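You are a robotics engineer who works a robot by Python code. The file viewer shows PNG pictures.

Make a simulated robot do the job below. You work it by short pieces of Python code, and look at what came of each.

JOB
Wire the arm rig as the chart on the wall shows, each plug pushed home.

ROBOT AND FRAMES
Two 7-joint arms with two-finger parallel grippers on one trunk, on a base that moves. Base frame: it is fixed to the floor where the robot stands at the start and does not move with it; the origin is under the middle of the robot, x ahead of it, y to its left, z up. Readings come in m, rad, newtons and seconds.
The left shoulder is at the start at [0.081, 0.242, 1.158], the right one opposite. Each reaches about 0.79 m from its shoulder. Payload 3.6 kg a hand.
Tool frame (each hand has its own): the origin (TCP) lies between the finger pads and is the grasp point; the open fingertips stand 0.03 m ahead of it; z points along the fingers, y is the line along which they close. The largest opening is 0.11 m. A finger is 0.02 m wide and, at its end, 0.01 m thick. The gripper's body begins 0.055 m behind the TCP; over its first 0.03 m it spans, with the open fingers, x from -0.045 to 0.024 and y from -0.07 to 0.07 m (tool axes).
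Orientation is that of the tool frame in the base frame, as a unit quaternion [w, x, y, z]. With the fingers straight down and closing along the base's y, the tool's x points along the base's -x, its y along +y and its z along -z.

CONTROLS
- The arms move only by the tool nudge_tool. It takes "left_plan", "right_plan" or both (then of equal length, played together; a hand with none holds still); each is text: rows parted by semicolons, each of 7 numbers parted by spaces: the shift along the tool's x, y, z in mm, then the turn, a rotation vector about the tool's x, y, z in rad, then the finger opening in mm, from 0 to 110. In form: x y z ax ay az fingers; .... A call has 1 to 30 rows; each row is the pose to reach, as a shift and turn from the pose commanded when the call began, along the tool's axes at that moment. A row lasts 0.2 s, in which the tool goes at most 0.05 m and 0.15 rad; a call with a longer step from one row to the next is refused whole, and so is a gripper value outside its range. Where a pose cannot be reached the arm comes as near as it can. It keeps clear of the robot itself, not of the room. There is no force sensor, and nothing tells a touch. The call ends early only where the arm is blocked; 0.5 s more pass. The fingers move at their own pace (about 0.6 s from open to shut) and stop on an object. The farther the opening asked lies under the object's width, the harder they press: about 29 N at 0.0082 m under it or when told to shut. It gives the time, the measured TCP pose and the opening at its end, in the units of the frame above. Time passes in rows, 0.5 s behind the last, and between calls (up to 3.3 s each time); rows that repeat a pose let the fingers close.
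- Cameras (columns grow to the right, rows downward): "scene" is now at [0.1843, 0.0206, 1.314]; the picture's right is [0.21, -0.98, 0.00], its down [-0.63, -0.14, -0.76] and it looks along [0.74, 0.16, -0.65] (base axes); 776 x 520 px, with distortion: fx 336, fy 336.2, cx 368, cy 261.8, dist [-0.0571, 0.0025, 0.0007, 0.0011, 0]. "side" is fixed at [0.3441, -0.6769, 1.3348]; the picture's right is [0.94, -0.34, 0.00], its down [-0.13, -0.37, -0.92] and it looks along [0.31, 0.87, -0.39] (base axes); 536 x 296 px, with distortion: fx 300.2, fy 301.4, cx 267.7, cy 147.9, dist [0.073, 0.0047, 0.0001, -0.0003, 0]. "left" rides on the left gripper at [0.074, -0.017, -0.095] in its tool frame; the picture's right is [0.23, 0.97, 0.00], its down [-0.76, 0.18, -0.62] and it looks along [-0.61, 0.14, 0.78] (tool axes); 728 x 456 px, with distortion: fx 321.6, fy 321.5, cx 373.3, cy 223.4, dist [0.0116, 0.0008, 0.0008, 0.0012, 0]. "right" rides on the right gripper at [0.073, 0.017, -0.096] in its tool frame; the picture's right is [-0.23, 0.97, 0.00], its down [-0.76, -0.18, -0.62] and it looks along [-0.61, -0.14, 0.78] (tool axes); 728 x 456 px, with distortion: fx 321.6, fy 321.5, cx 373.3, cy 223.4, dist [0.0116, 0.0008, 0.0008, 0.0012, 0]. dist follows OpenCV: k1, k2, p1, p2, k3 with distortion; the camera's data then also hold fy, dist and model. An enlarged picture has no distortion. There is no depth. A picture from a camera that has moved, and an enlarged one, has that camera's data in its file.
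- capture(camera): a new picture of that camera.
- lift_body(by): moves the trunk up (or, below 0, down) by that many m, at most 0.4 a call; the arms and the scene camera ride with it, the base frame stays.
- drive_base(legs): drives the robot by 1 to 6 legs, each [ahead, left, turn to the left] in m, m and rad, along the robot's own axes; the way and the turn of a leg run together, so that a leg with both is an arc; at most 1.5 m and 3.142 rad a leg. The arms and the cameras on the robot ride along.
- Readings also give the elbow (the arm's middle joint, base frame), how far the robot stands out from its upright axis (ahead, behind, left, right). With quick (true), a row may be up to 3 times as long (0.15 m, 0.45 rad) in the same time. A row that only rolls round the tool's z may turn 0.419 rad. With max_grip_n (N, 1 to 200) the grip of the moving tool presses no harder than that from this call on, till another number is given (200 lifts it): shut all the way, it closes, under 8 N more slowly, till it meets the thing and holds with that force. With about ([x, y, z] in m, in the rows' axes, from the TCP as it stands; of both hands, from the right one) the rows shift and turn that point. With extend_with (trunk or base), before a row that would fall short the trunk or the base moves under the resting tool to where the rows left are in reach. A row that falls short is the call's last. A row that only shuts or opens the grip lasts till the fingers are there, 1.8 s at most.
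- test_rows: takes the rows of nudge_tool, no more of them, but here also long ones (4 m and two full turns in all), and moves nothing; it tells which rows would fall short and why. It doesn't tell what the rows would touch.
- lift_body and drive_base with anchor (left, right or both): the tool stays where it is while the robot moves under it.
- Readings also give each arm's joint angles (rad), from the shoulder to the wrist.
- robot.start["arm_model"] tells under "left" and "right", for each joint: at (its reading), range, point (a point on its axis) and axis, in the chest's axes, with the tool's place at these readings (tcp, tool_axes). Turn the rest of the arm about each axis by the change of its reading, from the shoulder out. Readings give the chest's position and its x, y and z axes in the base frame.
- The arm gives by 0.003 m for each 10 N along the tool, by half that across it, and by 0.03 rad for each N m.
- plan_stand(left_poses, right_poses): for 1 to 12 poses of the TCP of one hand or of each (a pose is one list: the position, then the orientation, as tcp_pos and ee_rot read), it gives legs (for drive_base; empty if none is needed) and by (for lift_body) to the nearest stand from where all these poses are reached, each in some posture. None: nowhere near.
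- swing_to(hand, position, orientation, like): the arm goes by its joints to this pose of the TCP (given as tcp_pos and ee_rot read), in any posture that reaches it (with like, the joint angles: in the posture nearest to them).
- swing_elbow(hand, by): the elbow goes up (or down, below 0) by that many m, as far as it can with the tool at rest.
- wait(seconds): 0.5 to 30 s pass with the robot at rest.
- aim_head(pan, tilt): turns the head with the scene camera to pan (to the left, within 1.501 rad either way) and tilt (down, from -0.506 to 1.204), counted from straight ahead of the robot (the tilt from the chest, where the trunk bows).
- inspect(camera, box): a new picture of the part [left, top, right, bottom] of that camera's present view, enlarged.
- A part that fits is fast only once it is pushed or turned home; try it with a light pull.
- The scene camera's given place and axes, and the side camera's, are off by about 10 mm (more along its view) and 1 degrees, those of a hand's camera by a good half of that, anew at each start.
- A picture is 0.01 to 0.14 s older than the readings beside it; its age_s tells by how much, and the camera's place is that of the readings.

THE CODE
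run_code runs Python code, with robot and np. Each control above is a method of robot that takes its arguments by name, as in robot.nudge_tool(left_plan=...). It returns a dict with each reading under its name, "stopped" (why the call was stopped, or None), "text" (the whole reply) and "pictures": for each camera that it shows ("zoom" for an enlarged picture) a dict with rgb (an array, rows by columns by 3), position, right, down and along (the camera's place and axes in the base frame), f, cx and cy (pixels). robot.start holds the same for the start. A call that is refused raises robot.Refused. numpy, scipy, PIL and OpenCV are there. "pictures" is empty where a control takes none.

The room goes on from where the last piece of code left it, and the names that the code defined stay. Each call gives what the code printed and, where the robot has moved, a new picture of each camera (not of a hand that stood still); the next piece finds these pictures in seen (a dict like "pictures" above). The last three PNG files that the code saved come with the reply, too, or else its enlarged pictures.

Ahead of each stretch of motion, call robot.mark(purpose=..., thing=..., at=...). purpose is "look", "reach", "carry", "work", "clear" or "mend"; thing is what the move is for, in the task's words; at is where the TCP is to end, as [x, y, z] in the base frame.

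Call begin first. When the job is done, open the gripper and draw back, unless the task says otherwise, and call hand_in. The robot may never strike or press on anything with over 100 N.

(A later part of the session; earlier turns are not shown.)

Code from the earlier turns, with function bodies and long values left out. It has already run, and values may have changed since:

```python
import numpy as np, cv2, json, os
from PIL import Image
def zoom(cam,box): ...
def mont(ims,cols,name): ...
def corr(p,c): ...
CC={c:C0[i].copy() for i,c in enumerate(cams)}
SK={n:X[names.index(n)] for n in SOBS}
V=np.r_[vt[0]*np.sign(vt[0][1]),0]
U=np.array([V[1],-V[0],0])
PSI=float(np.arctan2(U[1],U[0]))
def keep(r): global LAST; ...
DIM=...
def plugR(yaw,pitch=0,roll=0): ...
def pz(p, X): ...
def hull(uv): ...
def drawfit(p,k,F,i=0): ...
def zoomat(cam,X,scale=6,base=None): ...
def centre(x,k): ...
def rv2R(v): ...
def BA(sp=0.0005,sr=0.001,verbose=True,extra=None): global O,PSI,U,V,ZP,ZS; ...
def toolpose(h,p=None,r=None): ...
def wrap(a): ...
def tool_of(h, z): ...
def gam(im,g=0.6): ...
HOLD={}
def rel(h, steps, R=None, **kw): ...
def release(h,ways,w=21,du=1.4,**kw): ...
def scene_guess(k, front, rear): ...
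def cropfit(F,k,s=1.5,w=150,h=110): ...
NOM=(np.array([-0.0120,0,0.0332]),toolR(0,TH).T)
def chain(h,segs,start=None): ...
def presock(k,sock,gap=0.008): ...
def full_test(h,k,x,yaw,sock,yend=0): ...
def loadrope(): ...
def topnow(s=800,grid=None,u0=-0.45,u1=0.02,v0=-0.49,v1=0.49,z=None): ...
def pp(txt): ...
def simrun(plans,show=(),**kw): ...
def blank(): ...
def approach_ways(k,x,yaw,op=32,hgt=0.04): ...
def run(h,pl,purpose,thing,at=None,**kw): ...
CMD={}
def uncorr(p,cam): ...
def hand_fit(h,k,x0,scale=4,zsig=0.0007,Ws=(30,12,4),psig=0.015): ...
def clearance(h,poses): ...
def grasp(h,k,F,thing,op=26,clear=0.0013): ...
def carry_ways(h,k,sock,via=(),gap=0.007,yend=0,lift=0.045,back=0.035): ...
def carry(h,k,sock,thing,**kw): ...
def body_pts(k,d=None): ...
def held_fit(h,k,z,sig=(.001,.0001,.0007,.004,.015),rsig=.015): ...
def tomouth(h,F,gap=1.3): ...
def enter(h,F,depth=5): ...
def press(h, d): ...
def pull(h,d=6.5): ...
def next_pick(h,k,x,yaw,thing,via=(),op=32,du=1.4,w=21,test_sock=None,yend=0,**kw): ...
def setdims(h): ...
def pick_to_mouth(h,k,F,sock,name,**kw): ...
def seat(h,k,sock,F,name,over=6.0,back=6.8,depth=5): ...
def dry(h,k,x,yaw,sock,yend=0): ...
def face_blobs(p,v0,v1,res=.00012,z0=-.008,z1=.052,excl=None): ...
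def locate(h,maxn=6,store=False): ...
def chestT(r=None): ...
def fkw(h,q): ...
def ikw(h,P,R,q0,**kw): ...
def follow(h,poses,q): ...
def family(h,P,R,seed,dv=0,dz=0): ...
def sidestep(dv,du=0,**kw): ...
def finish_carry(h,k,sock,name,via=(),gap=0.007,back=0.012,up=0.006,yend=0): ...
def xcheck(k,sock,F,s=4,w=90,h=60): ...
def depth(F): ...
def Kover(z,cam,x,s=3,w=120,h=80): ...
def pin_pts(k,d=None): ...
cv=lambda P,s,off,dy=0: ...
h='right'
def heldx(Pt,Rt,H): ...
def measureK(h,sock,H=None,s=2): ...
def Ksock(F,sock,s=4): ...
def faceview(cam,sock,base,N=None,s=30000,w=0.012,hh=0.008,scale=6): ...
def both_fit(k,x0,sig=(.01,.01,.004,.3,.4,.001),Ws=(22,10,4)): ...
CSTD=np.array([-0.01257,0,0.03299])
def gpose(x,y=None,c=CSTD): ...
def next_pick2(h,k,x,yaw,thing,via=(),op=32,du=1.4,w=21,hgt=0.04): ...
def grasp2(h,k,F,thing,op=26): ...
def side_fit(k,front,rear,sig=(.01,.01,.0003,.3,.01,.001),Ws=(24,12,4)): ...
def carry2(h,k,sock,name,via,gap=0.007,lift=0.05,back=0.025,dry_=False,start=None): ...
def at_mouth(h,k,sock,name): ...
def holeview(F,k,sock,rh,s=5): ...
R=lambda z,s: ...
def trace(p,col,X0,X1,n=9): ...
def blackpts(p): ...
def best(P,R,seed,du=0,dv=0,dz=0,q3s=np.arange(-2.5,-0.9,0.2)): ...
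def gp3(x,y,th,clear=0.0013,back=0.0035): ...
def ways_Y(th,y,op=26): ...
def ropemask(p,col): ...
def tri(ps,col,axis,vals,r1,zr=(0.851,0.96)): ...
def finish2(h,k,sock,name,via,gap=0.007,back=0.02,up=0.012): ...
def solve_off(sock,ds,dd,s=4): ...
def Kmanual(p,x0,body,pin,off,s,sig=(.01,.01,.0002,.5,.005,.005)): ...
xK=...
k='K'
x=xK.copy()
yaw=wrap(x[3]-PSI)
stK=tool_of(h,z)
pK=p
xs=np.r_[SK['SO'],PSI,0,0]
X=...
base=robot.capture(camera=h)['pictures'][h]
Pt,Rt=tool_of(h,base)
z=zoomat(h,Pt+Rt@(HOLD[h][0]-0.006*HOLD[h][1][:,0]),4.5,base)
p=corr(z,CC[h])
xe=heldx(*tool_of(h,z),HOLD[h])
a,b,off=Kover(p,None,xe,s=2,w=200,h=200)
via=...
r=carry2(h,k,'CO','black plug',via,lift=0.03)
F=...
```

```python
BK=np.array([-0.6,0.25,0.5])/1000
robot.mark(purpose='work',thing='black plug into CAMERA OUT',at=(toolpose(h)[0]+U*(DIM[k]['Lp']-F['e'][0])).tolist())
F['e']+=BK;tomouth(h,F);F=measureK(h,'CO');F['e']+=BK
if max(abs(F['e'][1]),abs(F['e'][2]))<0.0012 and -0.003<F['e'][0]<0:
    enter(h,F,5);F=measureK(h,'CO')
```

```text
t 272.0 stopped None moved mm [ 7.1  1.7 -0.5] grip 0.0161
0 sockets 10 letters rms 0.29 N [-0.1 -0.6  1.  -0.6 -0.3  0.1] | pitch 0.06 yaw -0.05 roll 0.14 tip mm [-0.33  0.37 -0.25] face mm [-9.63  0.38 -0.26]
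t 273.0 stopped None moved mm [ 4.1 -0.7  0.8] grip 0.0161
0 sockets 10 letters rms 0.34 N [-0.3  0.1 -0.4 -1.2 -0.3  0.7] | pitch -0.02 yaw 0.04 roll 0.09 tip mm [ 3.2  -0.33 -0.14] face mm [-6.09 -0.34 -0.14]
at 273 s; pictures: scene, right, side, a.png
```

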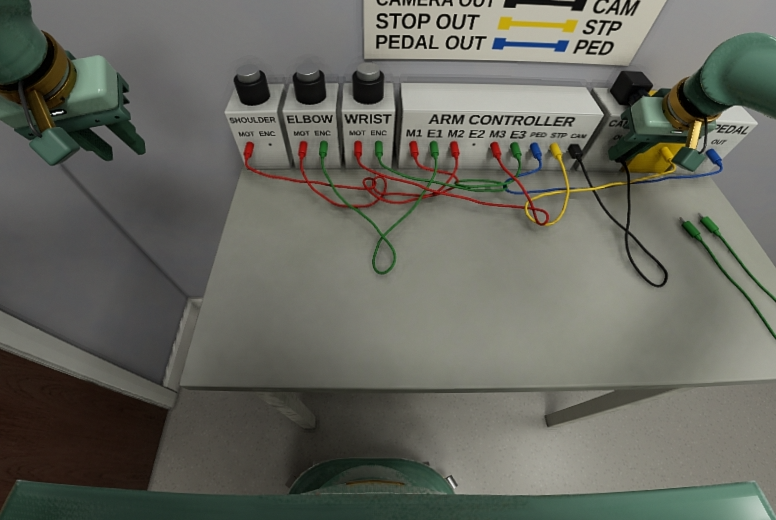

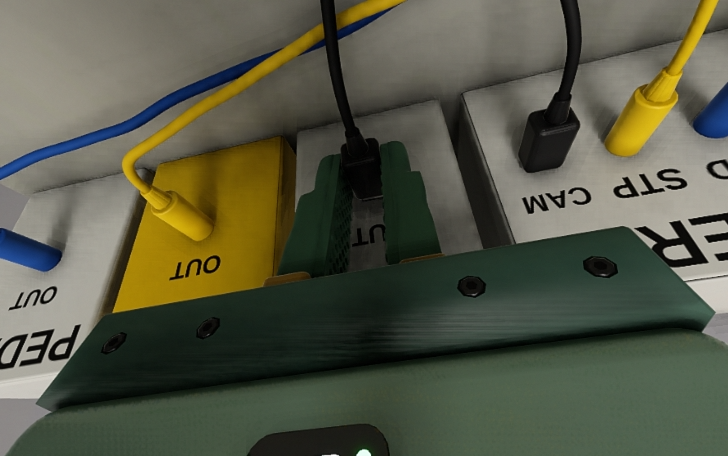

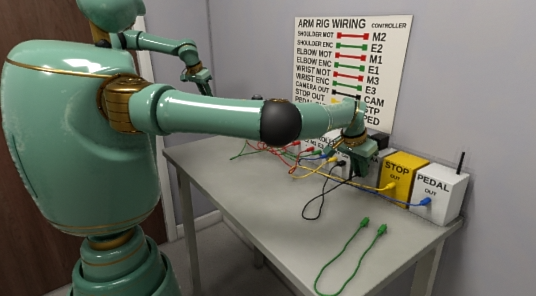

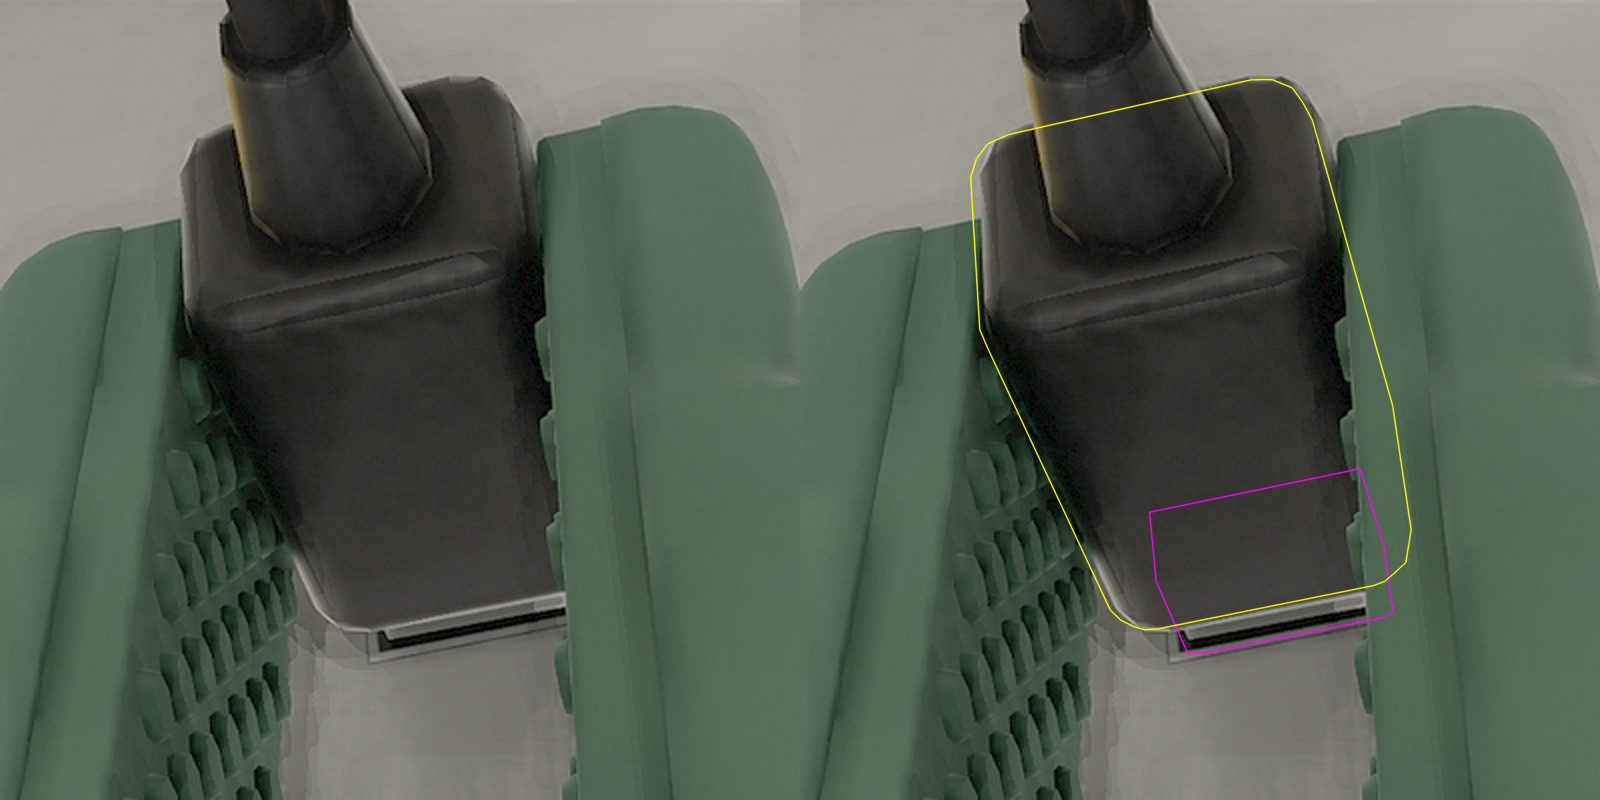

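```python
d=11.4;back=8.2
rel(h,[(d/2,0,0,0),(d,0,0,0),(d,0,0,0),(d-back*0.55,0,0,0),(d-back,0,0,0)])
F=measureK(h,'CO');print(depth(F))
z1=zoom('scene',[400,130,590,257]);z2=zoom('side',[250,128,340,178]);ps=[corr(z1,CC['scene']),corr(z2,CC['side'])]
mont([R(z1,1.15),R(z2,1.65)],2,'m.png')
tri(ps,'R','v',np.arange(0.06,-0.03,-0.02).round(2),(-0.14,-0.04),(0.86,0.93));tri(ps,'G','v',np.arange(0.06,-0.01,-0.02).round(2),(-0.12,-0.04),(0.86,0.93))
```

```text
t 274.2 stopped None moved mm [5.  0.3 0.1] grip 0.0161
0 sockets 10 letters rms 0.37 N [-0.9 -0.9  0.5 -0.4 -0.1 -0.2] | pitch -0.05 yaw -0.13 roll 0.03 tip mm [ 9.22 -0.45 -0.07] face mm [-0.07 -0.43 -0.07]
-0.1880477765333454
v 0.06 -0.118 z 0.896 4.6
v 0.04 -0.107 z 0.877 3.6
v 0.02 -0.107 z 0.872 3.6
v -0.0 -0.11 z 0.872 3.3
v -0.02 -0.109 z 0.87 3.9
v 0.06 -0.089 z 0.895 4.7
v 0.04 -0.061 z 0.882 4.2
v 0.02 -0.071 z 0.89 5.0
v -0.0 -0.089 z 0.901 4.7
at 274 s; pictures: scene, right, side, a.png, m.png
```

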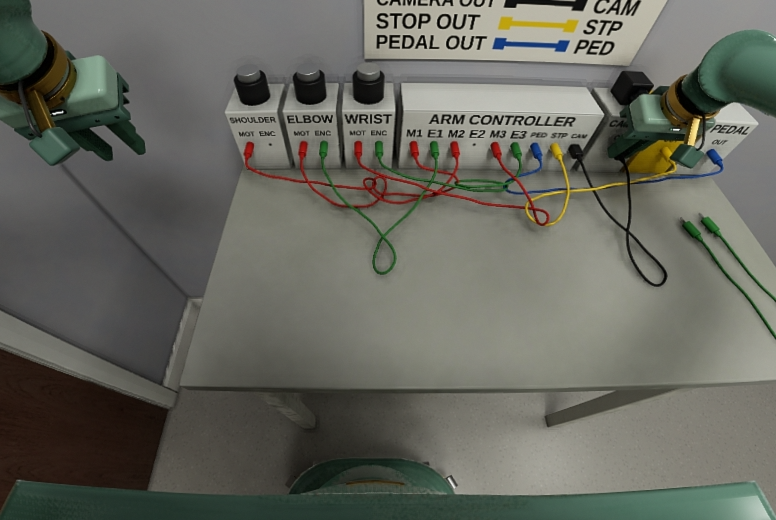

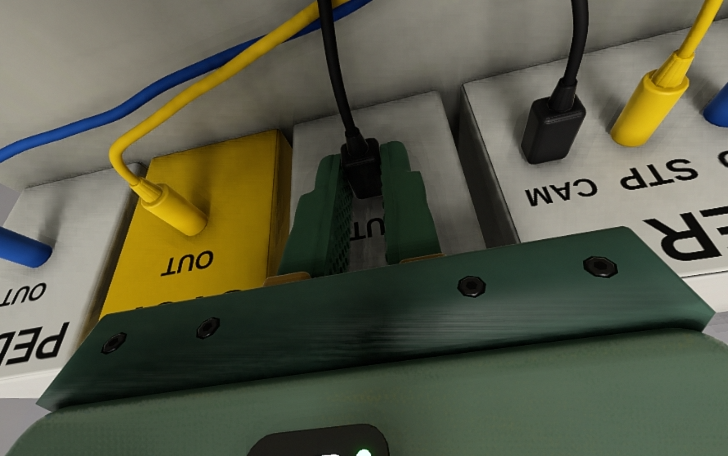

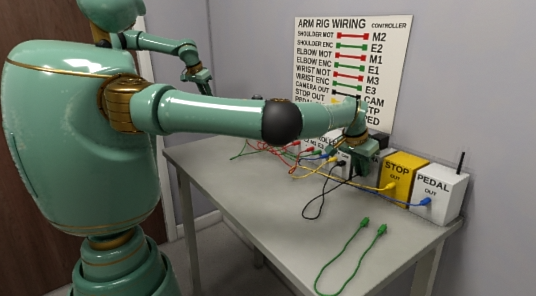

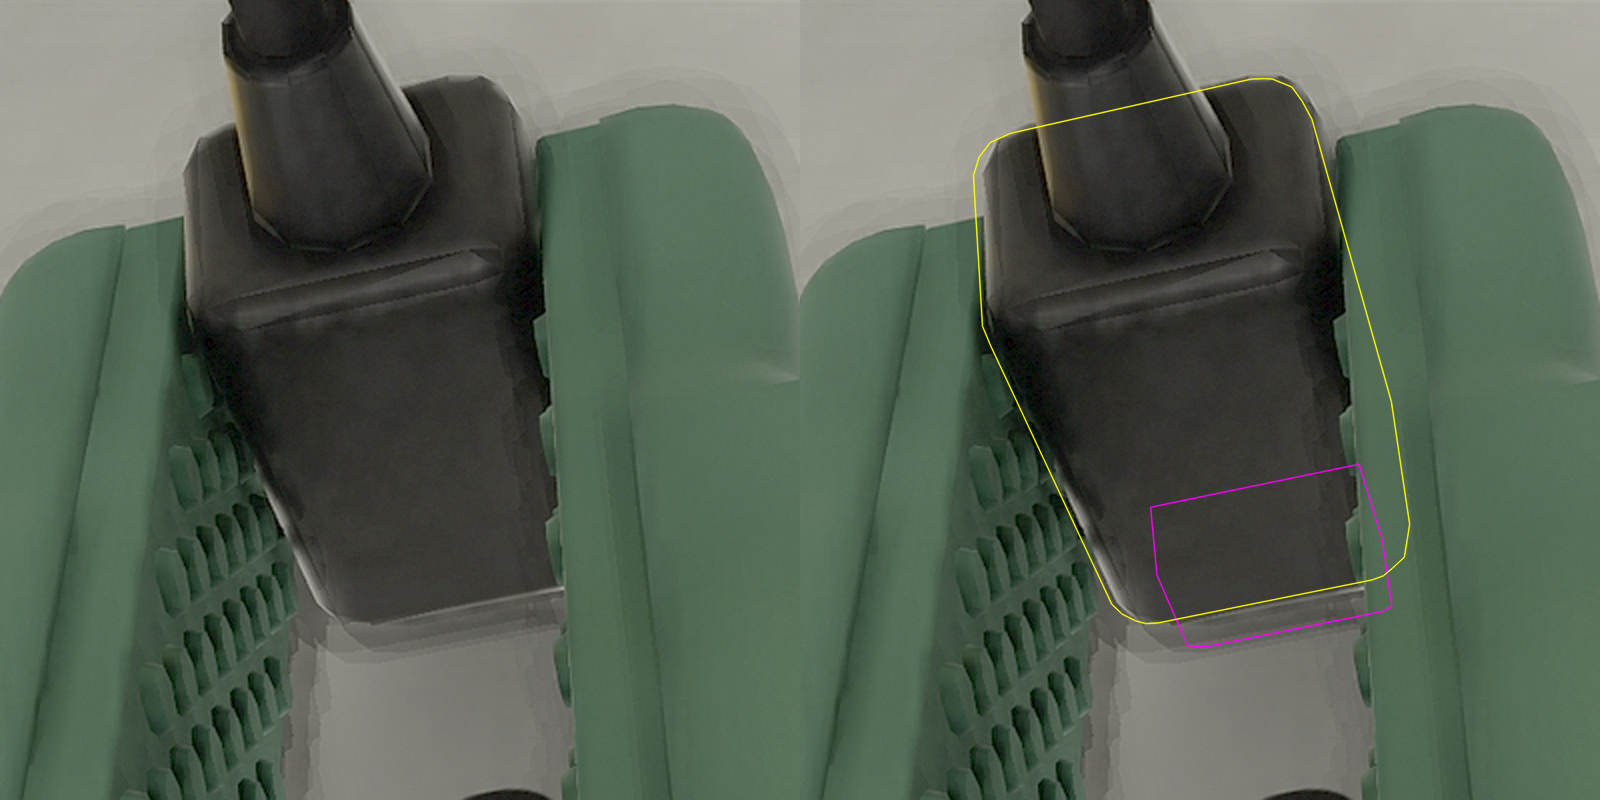

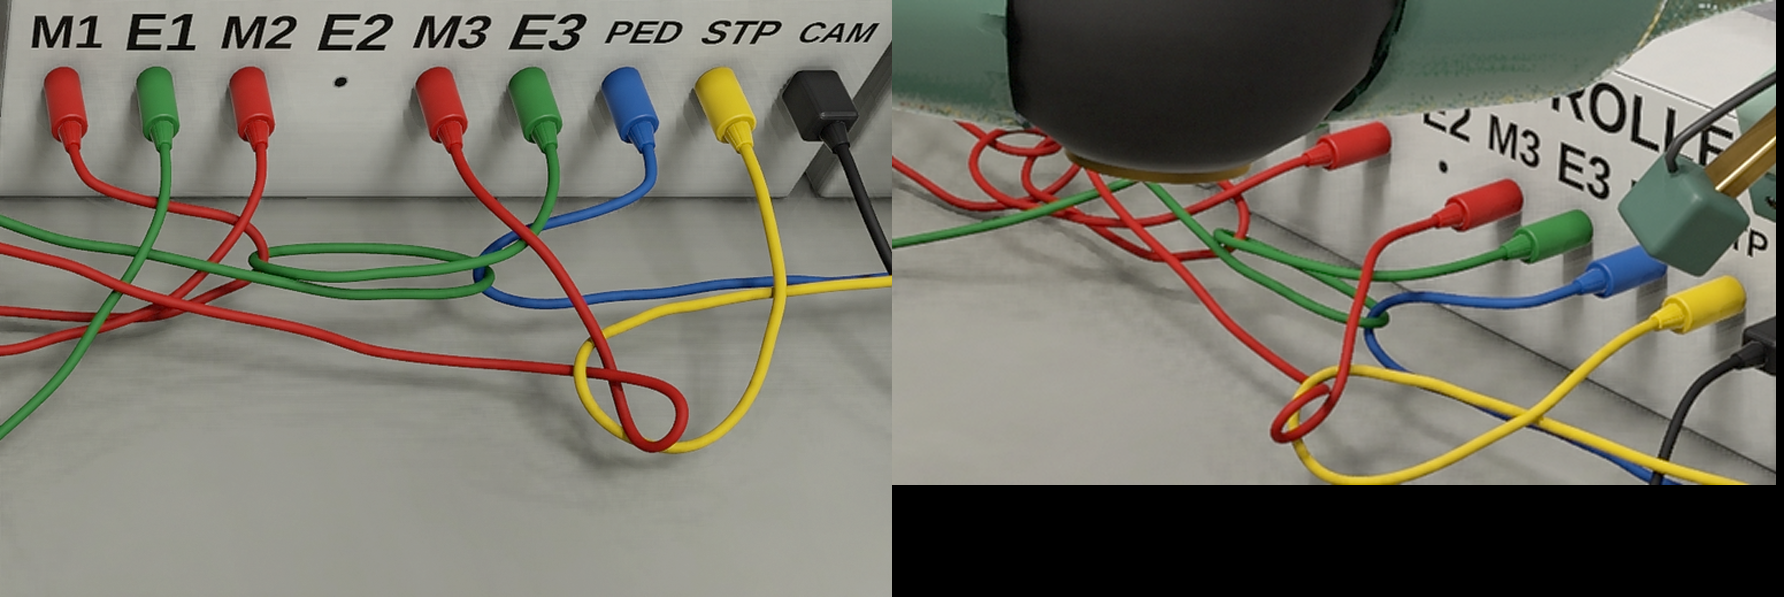

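```python
def seatview(k,sock,cam,s=4,w=80,h_=55):
    x=np.r_[SK[sock],PSI,0,0];b=robot.capture(camera=cam)['pictures'][cam];c=SK[sock]-U*0.017;z=zoomat(cam,c,6,b);p=corr(z,CC[cam]);uv=pz(p,c)[0].round().astype(int);off=np.maximum(uv-[w,h_],0)
    im=cv2.resize(gam(z['rgb'],.55)[off[1]:off[1]+2*h_,off[0]:off[0]+2*w],None,fx=s,fy=s,interpolation=cv2.INTER_CUBIC);T=lambda q:np.round(((q-off+.5)*s-.5)*8).astype(np.int32)
    cv2.polylines(im,[T(hull(pz(p,x[:3]+body_pts(k)@plugR(*x[3:]).T)))],True,(255,0,255),1,cv2.LINE_AA,3);return im
mont([seatview('K',s_,c) for c in('scene','side') for s_ in('CAM','CO')],2,'a.png')
FG0=side_fit('G',(367,219),(362,227));FG1=side_fit('G',(384,226),(378,234))
mont([cropfit(FG0,'G',2),cropfit(FG1,'G',2)],2,'m.png')
```

```text
side fit [-0.1305 -0.3343  0.8566] yaw 15.0 pitch 0.1 [86] [0.2]
side fit [-0.1195 -0.3772  0.8566] yaw 14.4 pitch 0.1 [86] [0.13]
at 274 s; pictures: a.png, m.png
```

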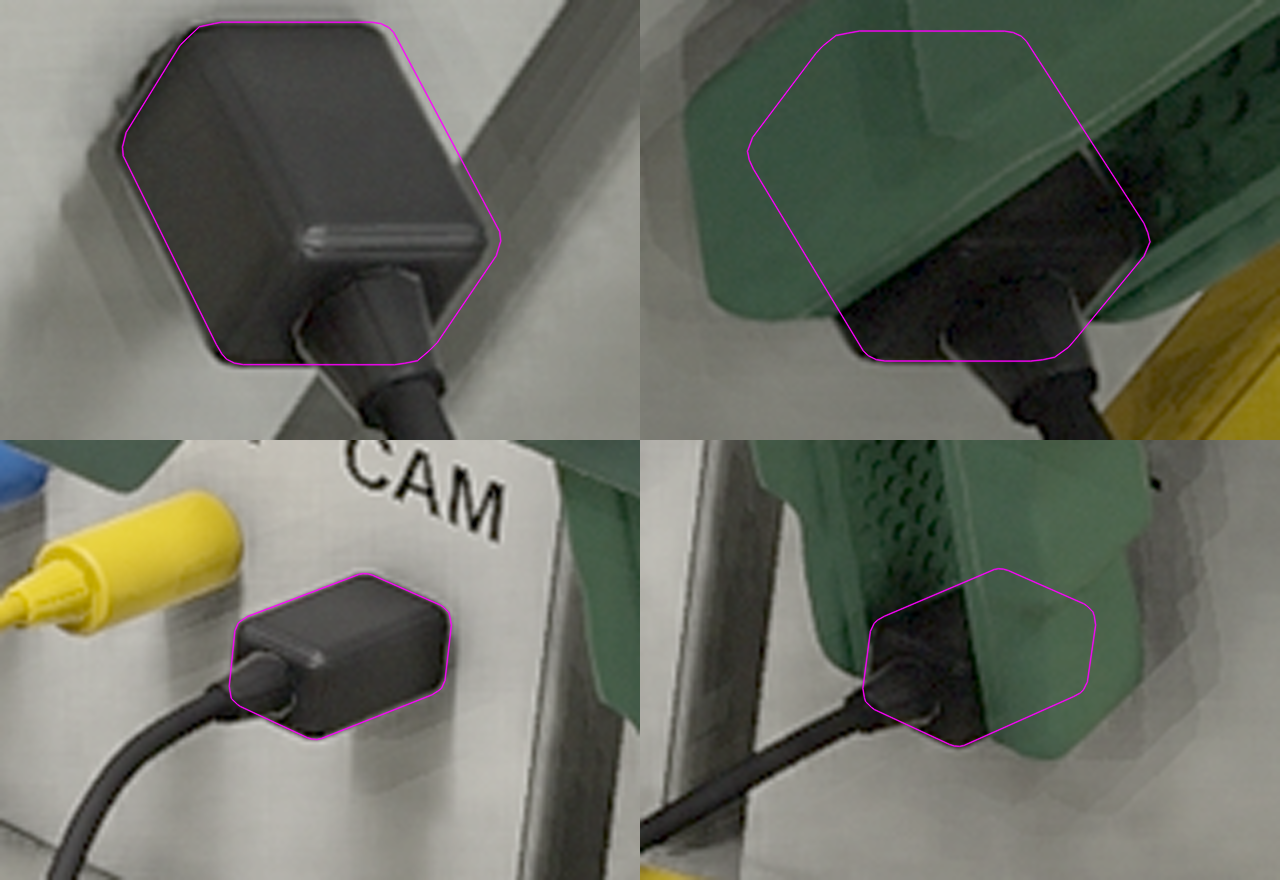

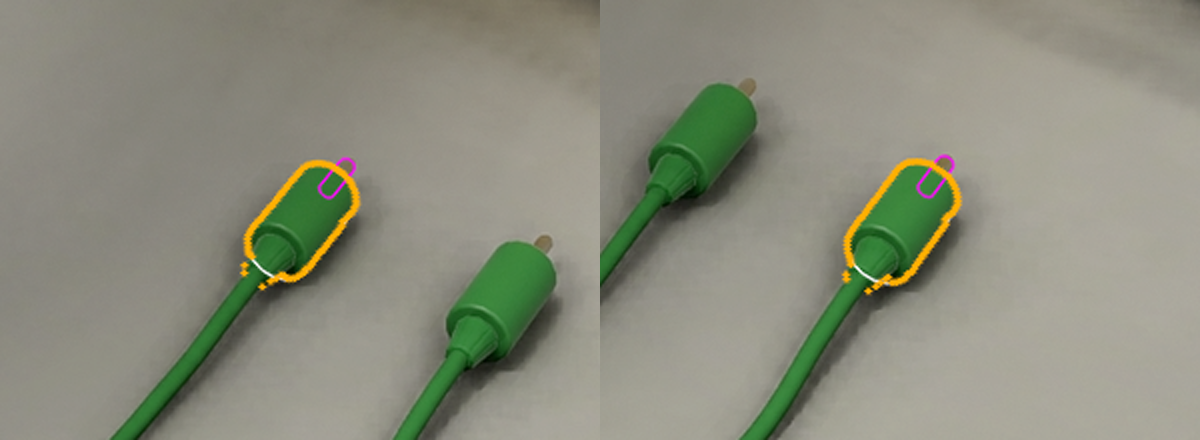

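```python
k='G';x=FG0['x'].copy();yaw=wrap(x[3]-PSI)
dry(h,k,FG1['x'],wrap(FG1['x'][3]-PSI),'E2');dry(h,k,x,yaw,'E2')
r=next_pick2(h,k,x,yaw,'green plug for E2',du=1.2,w=24,op=30)
F=hand_fit(h,k,x)
Image.fromarray(gam(drawfit(F['p'],k,F))).save('m.png')
mont([seatview('K',s_,c) for c in('scene','side') for s_ in('CAM','CO')],2,'a.png')
```

```text
22 rows: every row is in reach
22 rows: every row is in reach
clearance 0.047
t 276.9 right T [-0.1527 -0.3425  0.9215] err mm [ 1.5 -1.6 -1. ] rot [1. 5. 1.] grip 0.0303 q [ 1.58  1.43 -1.61  1.43  2.02 -1.19  0.02] elbow [-0.51 -0.33  1.16]
hand fit [-0.1304 -0.3338  0.8563] yaw 14.6 pitch -1.0 [82] [0.38] in tool [ 2.64  1.11 69.98] cam-cmd [ 1.  -0.5 -0.3]
at 277 s; pictures: scene, right, side, m.png, a.png
```

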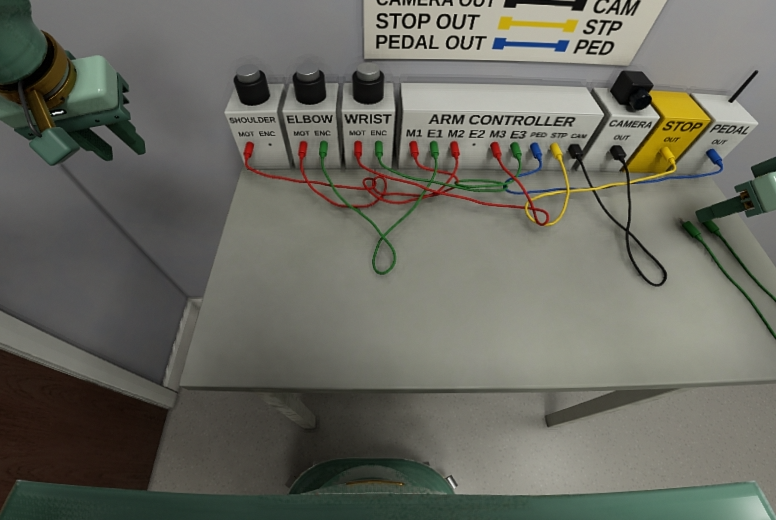

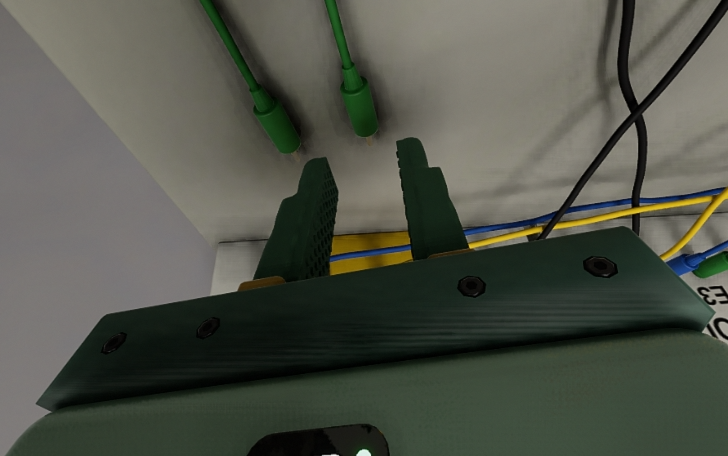

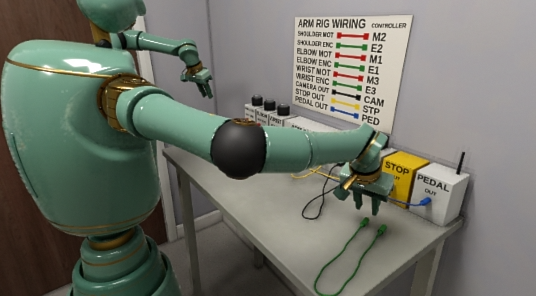

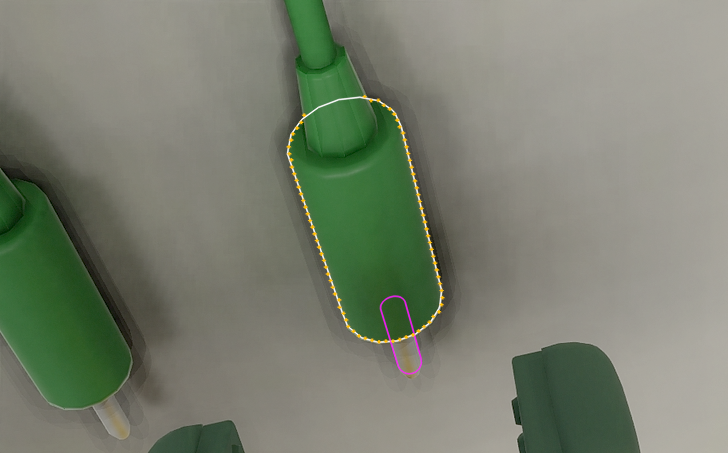

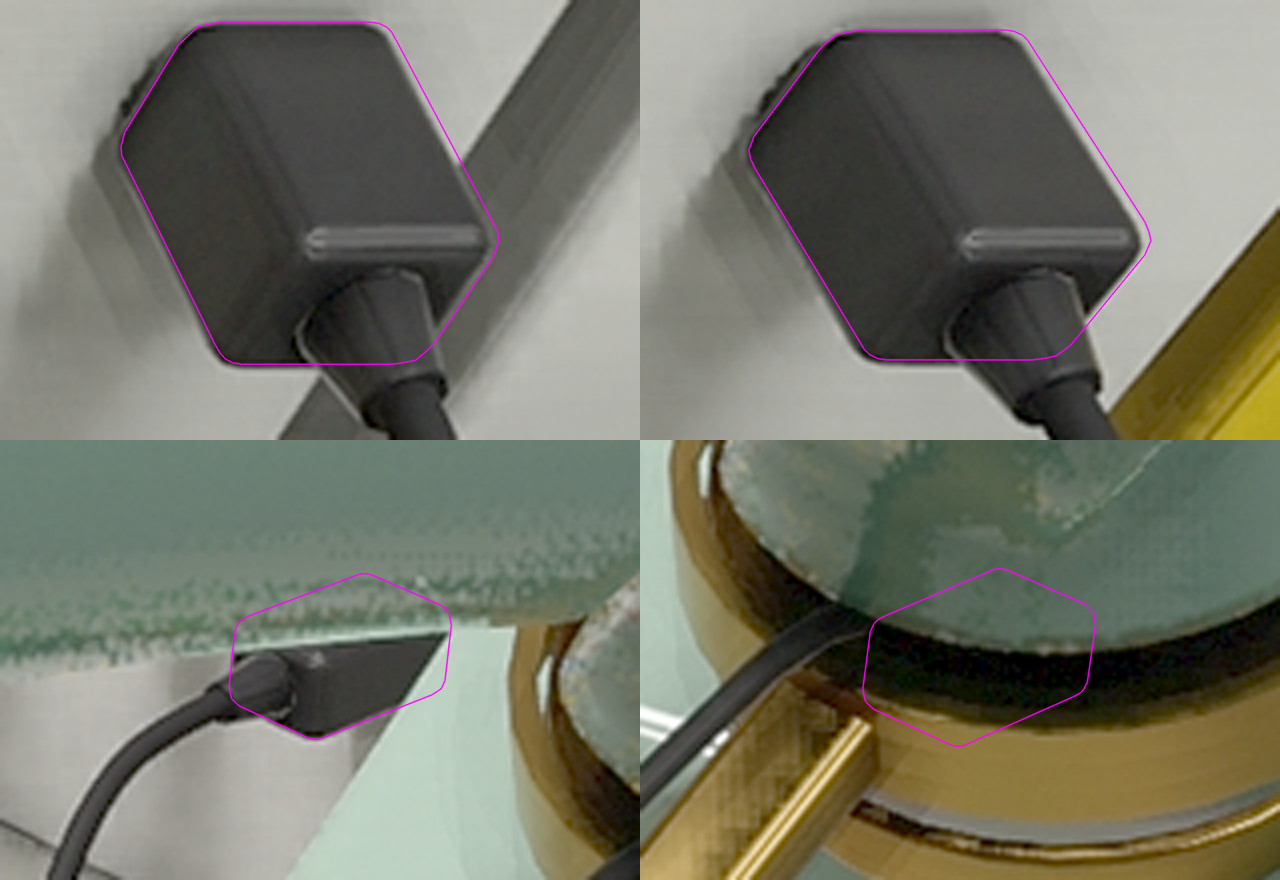

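```python
F['x'][4]=0
Fh=grasp2(h,k,F,'green plug for E2')
if 0.0118<LAST[h+'_grip_width']<0.014:
    HOLD[h]=((Fh['c']+CSTD)/2,NOM[1])
    r=carry2(h,k,'E2','green plug',[(-0.165,-0.26,0.975,14),(-0.15,-0.08,1.0,8),(-0.115,0.03,0.985,0)],lift=0.06,back=0.02)
    if r and not r['stopped']:
        F=at_mouth(h,k,'E2','green plug');mont(holeview(F,k,'E2',0.0021),2,'a.png');xcheck(k,'E2',F)
```

```text
t 278.4 right T [-0.1549 -0.3401  0.8831] err mm [-1.2 -0.6  0.6] rot [ 3. -3.  2.] grip 0.0125 q [ 1.49  1.4  -1.63  1.4   1.98 -1.04 -0.03] elbow [-0.5  -0.33  1.14]
expected [-12.44  -0.    33.3 ] held [-13.33   0.11  34.26] pitch 0.44 [35] [0.4]
clearance 0.031
t 282.1 right T [-0.0431  0.038   0.9338] err mm [ 0.9  2.4 -2.5] rot [-1.  2.  2.] grip 0.0125 q [ 1.72  0.6  -1.7   1.55  1.64 -1.45  1.45] elbow [-0.3  -0.18  1.15]
0 sockets 12 letters rms 0.35 N [-1.5 -0.5  0.1 -0.1  0.1 -0.1] | in hand [-13.28   0.1   34.2 ] [46] [0.59] | pitch -0.18 yaw -0.02 roll 19.09 tip mm [-5.11  0.31 -2.72] face mm [-18.11   0.31  -2.68]
t 282.7 stopped None moved mm [ 4.3 -3.   3.5] grip 0.0125
0 sockets 12 letters rms 0.36 N [-1.4 -1.5  0.2 -1.5 -0.4  0.2] | in hand [-13.3    0.09  34.19] [44] [0.64] | pitch -0.11 yaw 0.02 roll -3.47 tip mm [-1.51 -0.51  0.35] face mm [-14.51  -0.51   0.37]
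at 283 s; pictures: scene, right, side, fit.png, a.png, m.png
```

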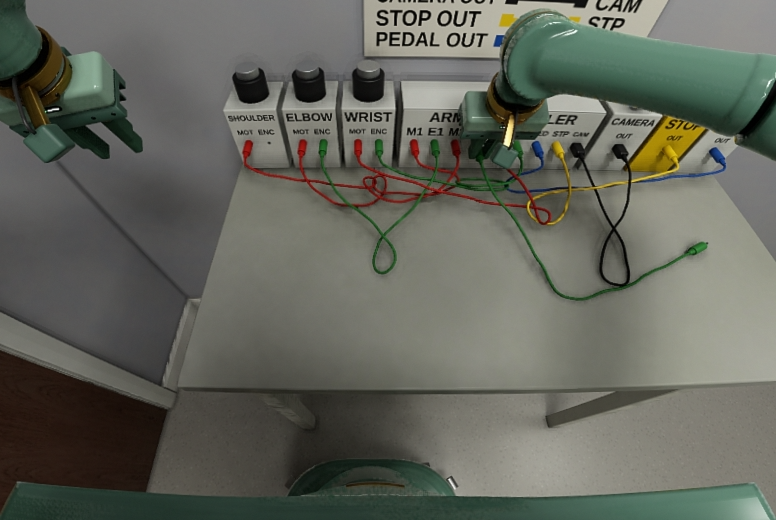

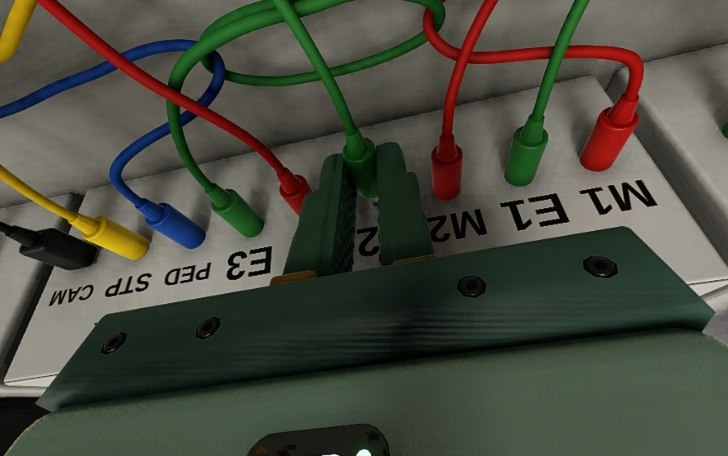

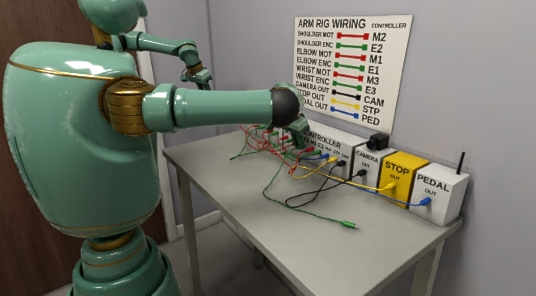

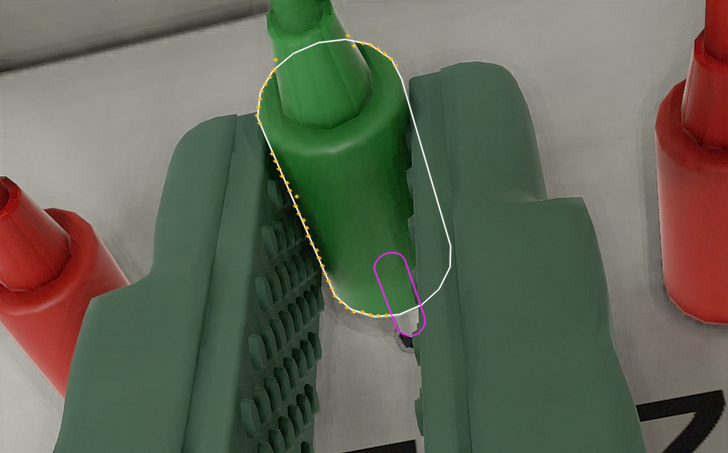

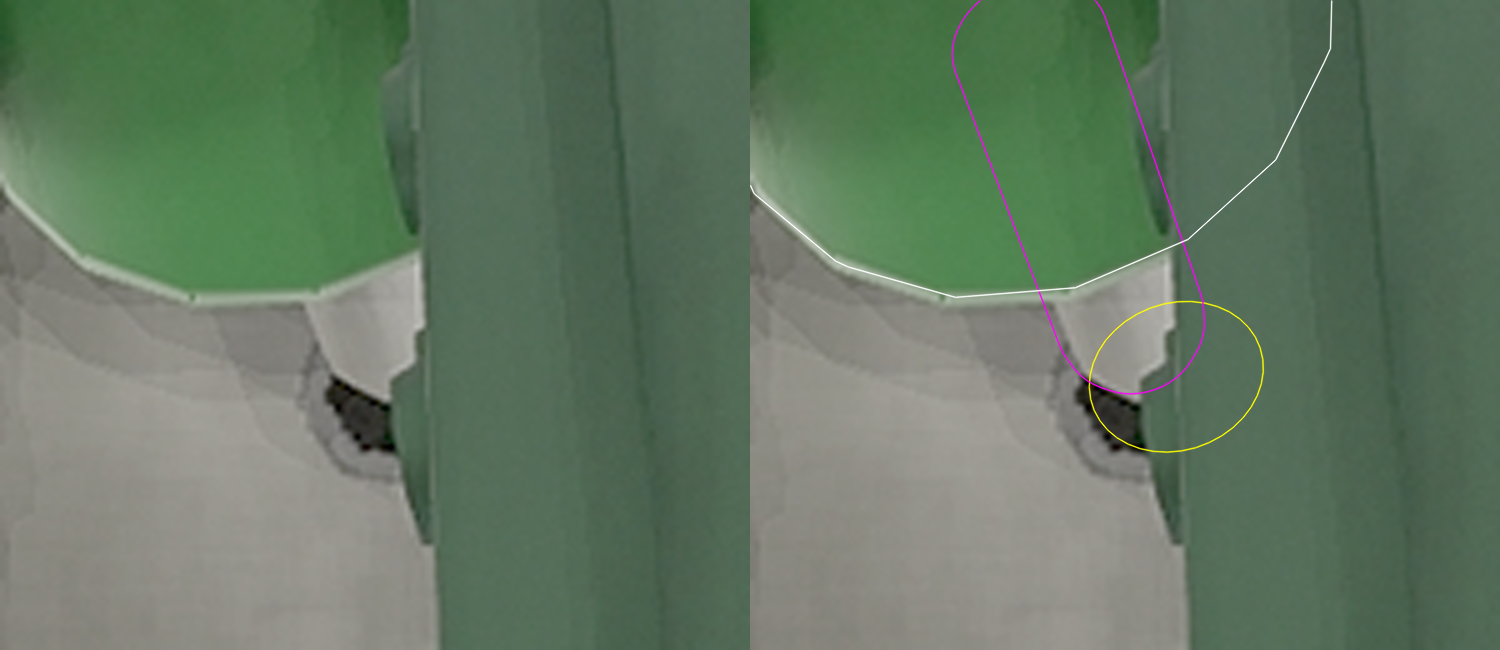

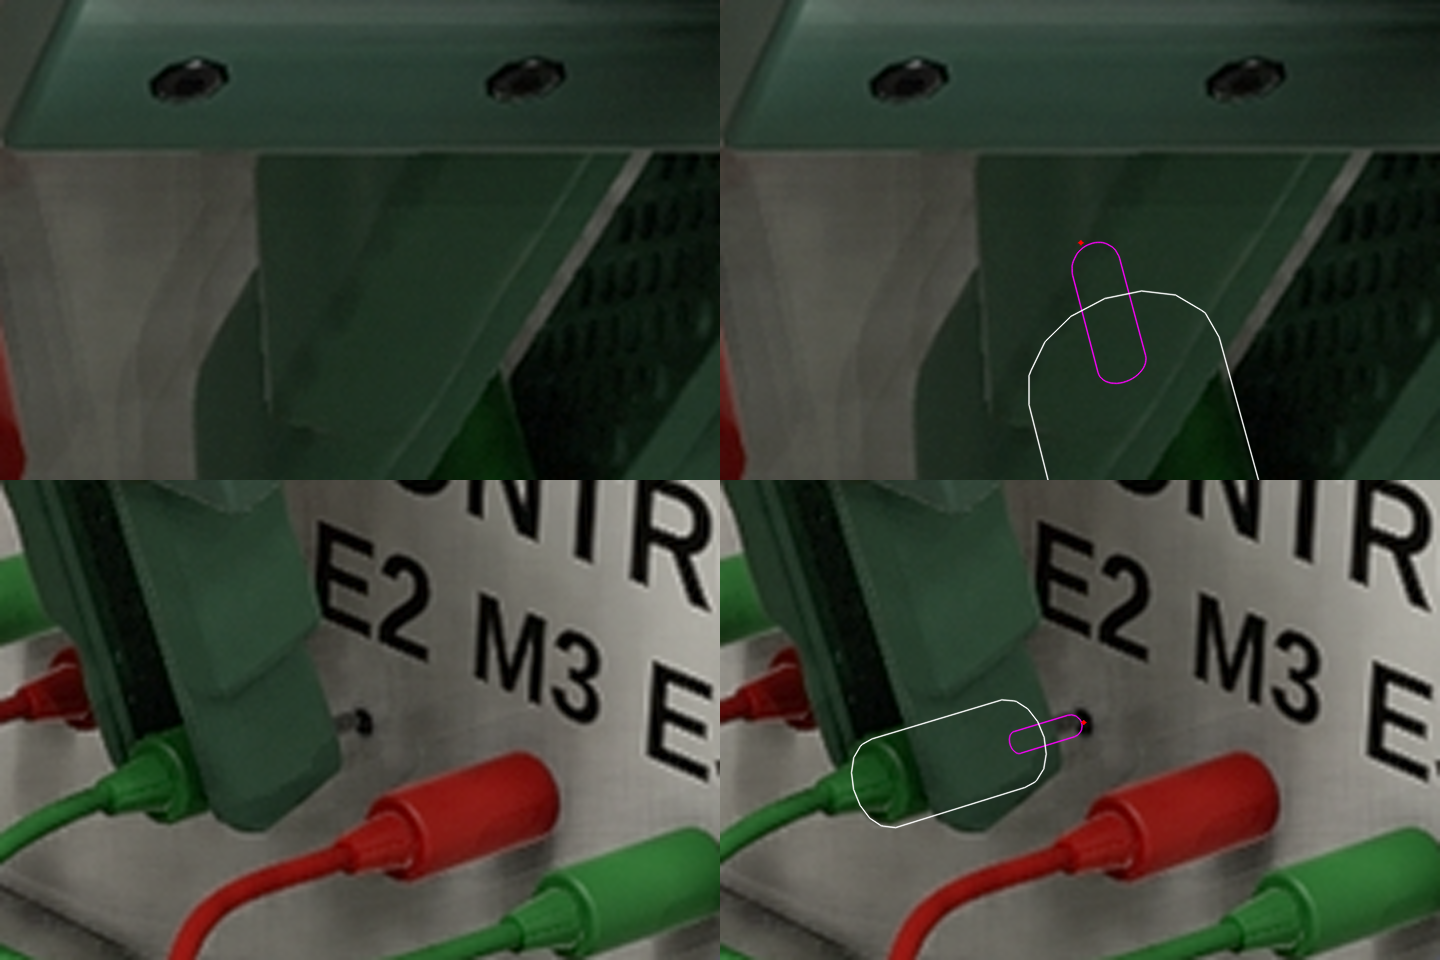

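```python
F['e']=np.array([-2.2,0.0,0.9])/1000
F=seat(h,k,'E2',F,'green plug',over=6.3,back=7.0,depth=5);print(depth(F))
z1=zoom('scene',[570,220,720,320]);z2=zoom('side',[270,185,365,237])
mont([R(z1,1.15),R(z2,1.65),seatview('G','E2','side'),seatview('G','E2','scene')],2,'m.png')
```

```text
t 283.6 stopped None moved mm [ 5.1  1.2 -1.8] grip 0.0125
0 sockets 12 letters rms 0.43 N [-1.  -1.   0.3 -1.2 -0.3 -0.3] | in hand [-13.35   0.09  34.13] [43] [0.65] | pitch -0.39 yaw 0.07 roll 17.83 tip mm [ 4.06 -0.39 -0.34] face mm [-8.94 -0.41 -0.25]
t 285.5 stopped None moved mm [ 9.5  0.  -0.9] grip 0.0125
0 sockets 13 letters rms 0.38 N [-0.3 -0.  -0.1 -1.5 -0.4  0.7] | in hand [-13.25   0.1   34.14] [41] [0.69] | pitch 0.11 yaw -0.07 roll 19.29 tip mm [14.37 -0.31 -0.56] face mm [ 1.37 -0.3  -0.59]
0.31545396388699476
at 286 s; pictures: scene, right, side, fit.png, m.png
```

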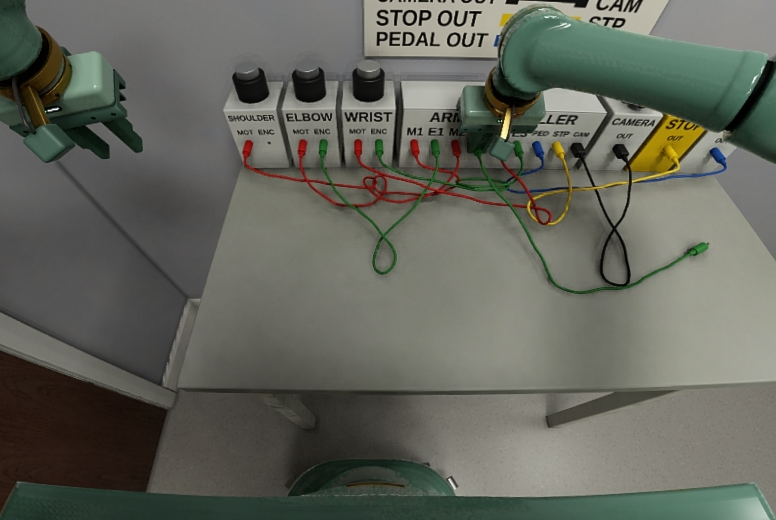

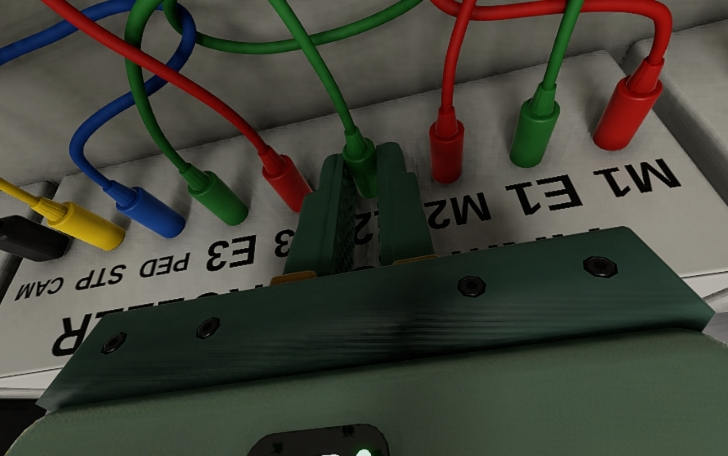

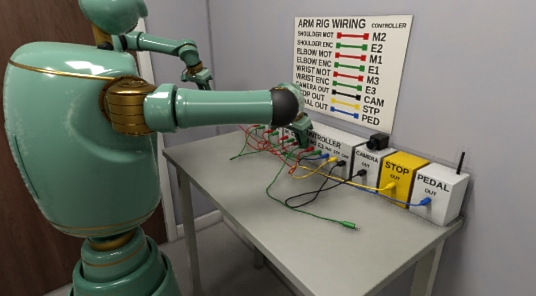

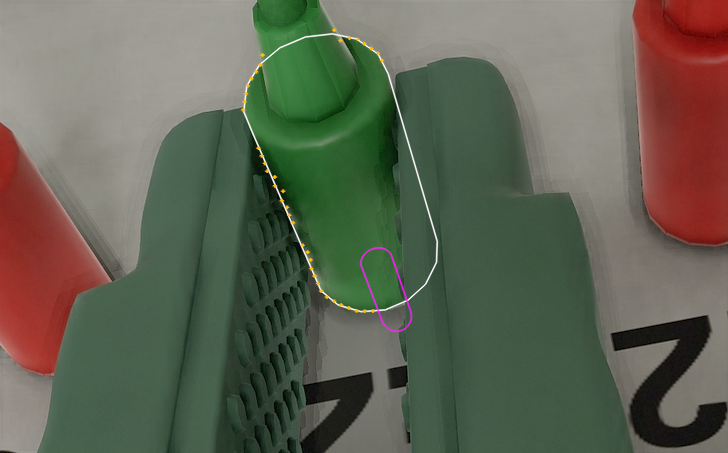

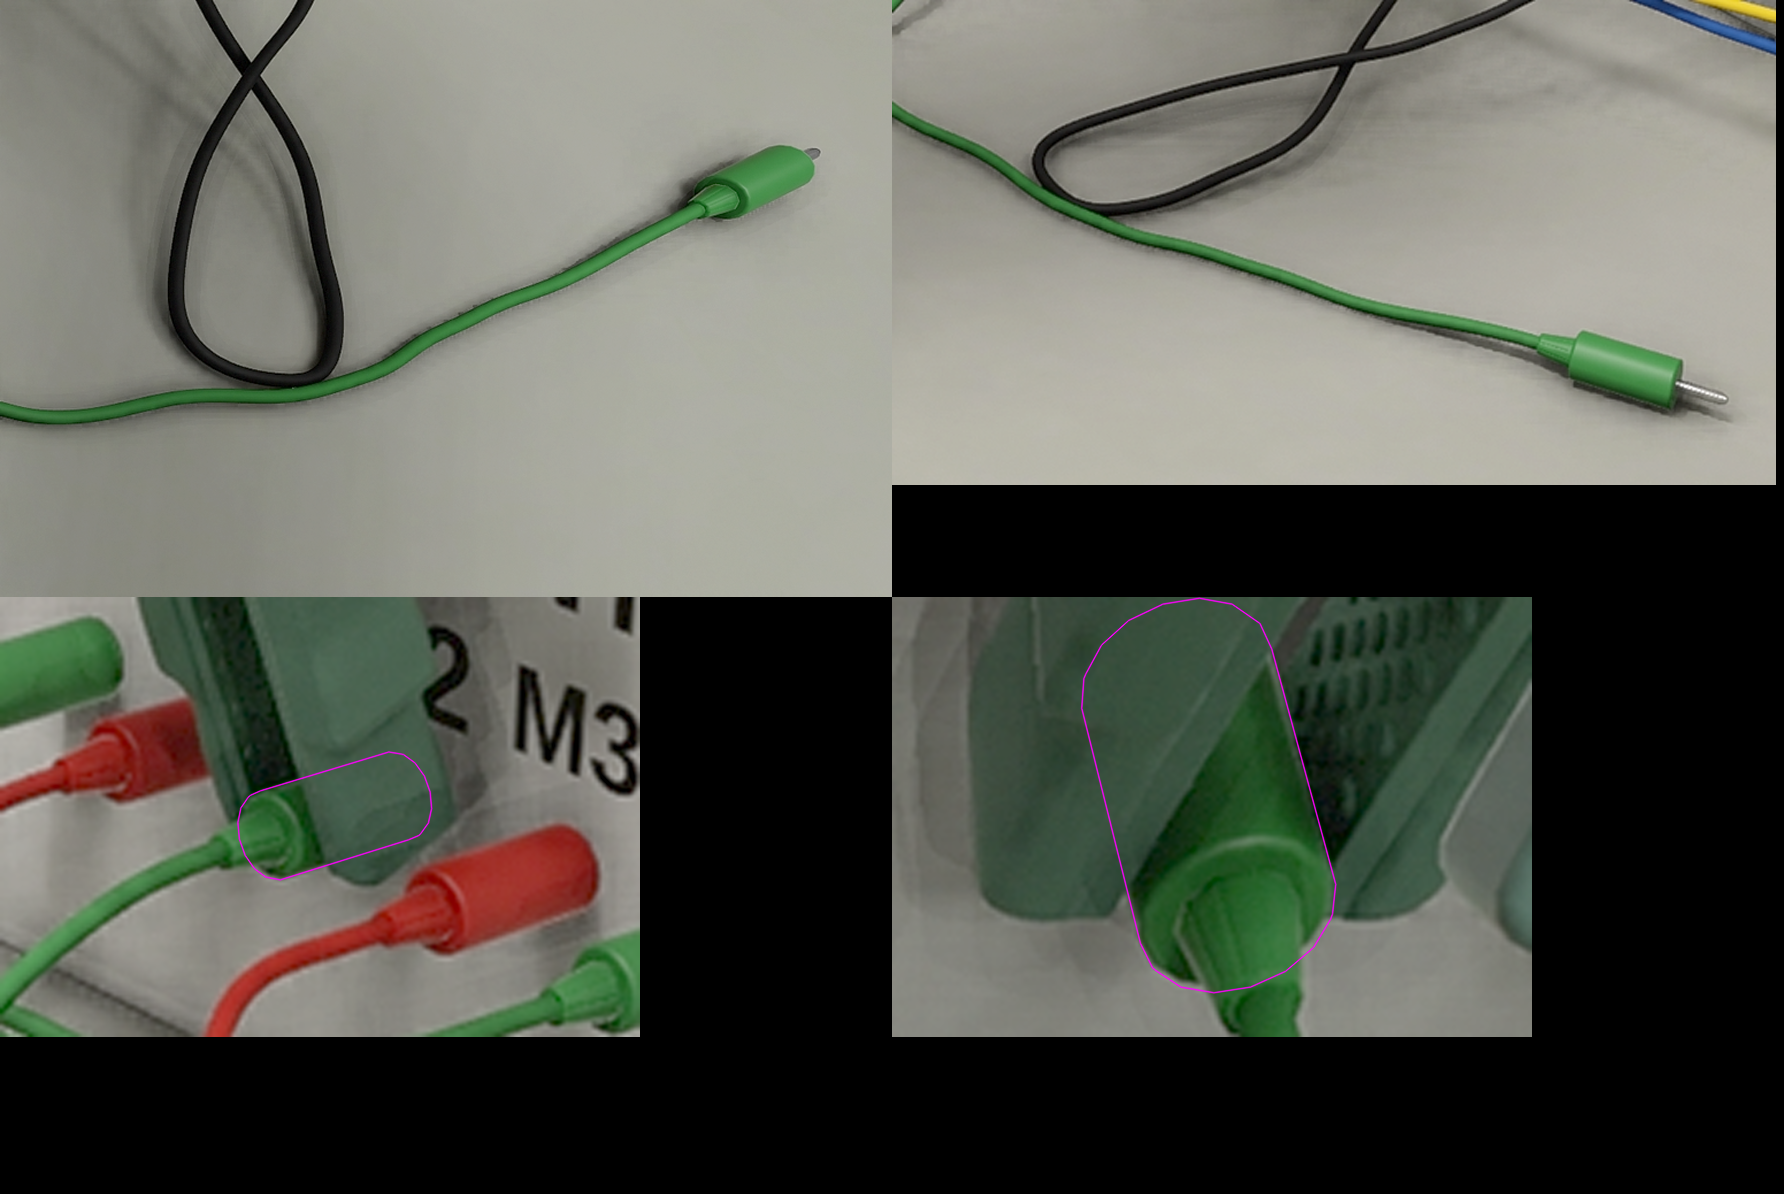

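```python
print({k_:v for k_,v in LAST.items() if 'stand' in k_ or 'elbow' in k_ or 'robot' in k_})
Fn=side_fit(k,(354,227),(343,223));Fn=both_fit(k,Fn['x'],sig=(.005,.005,.001,.1,.03,.001),Ws=(12,6,4));x=Fn['x'].copy();x[4]=0;x[2]=ZP;yaw=wrap(x[3]-PSI)
SK['tmp']=SK['SE']-V*0.08;t=dry(h,k,x,yaw,'tmp');del SK['tmp']
if 'every row' in t['text']:
    r=next_pick2(h,k,x,yaw,'green plug for SHOULDER ENC',via=[(-0.14,-0.06,1.0)],du=1.5,w=20,op=30)
    F=hand_fit(h,k,x)
    Image.fromarray(gam(drawfit(F['p'],k,F))).save('m.png')
```

```text
{'left_elbow': [0.2354, 0.7641, 1.2546], 'right_elbow': [0.6141, -0.0492, 1.1518], 'robot x, y, heading': [0.164, 0.2194, 0.286], 'stands out': [0.653, 0.315, 0.579, 0.453]}
side fit [-0.1804 -0.3349  0.8566] yaw -65.4 pitch -0.0 [83] [0.41]
fit [-0.1797 -0.3346  0.8564] yaw -65.8 pitch 0.8 [87, 84] [0.39, 0.82]
31 rows: every row is in reach
clearance 0.045
t 289.7 right T [-0.192  -0.3116  0.9252] err mm [-2.7  0.3  2.7] rot [-3. -3. -3.] grip 0.0299 q [ 1.85  1.38 -1.9   1.78  1.64 -1.63  2.12] elbow [-0.49 -0.33  1.16]
hand fit [-0.1786 -0.3346  0.8555] yaw -65.6 pitch 0.0 [82] [0.25] in tool [ 1.93  0.98 73.43] cam-cmd [-0.8  1.1  1.7]
at 290 s; pictures: scene, right, side, m.png
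```

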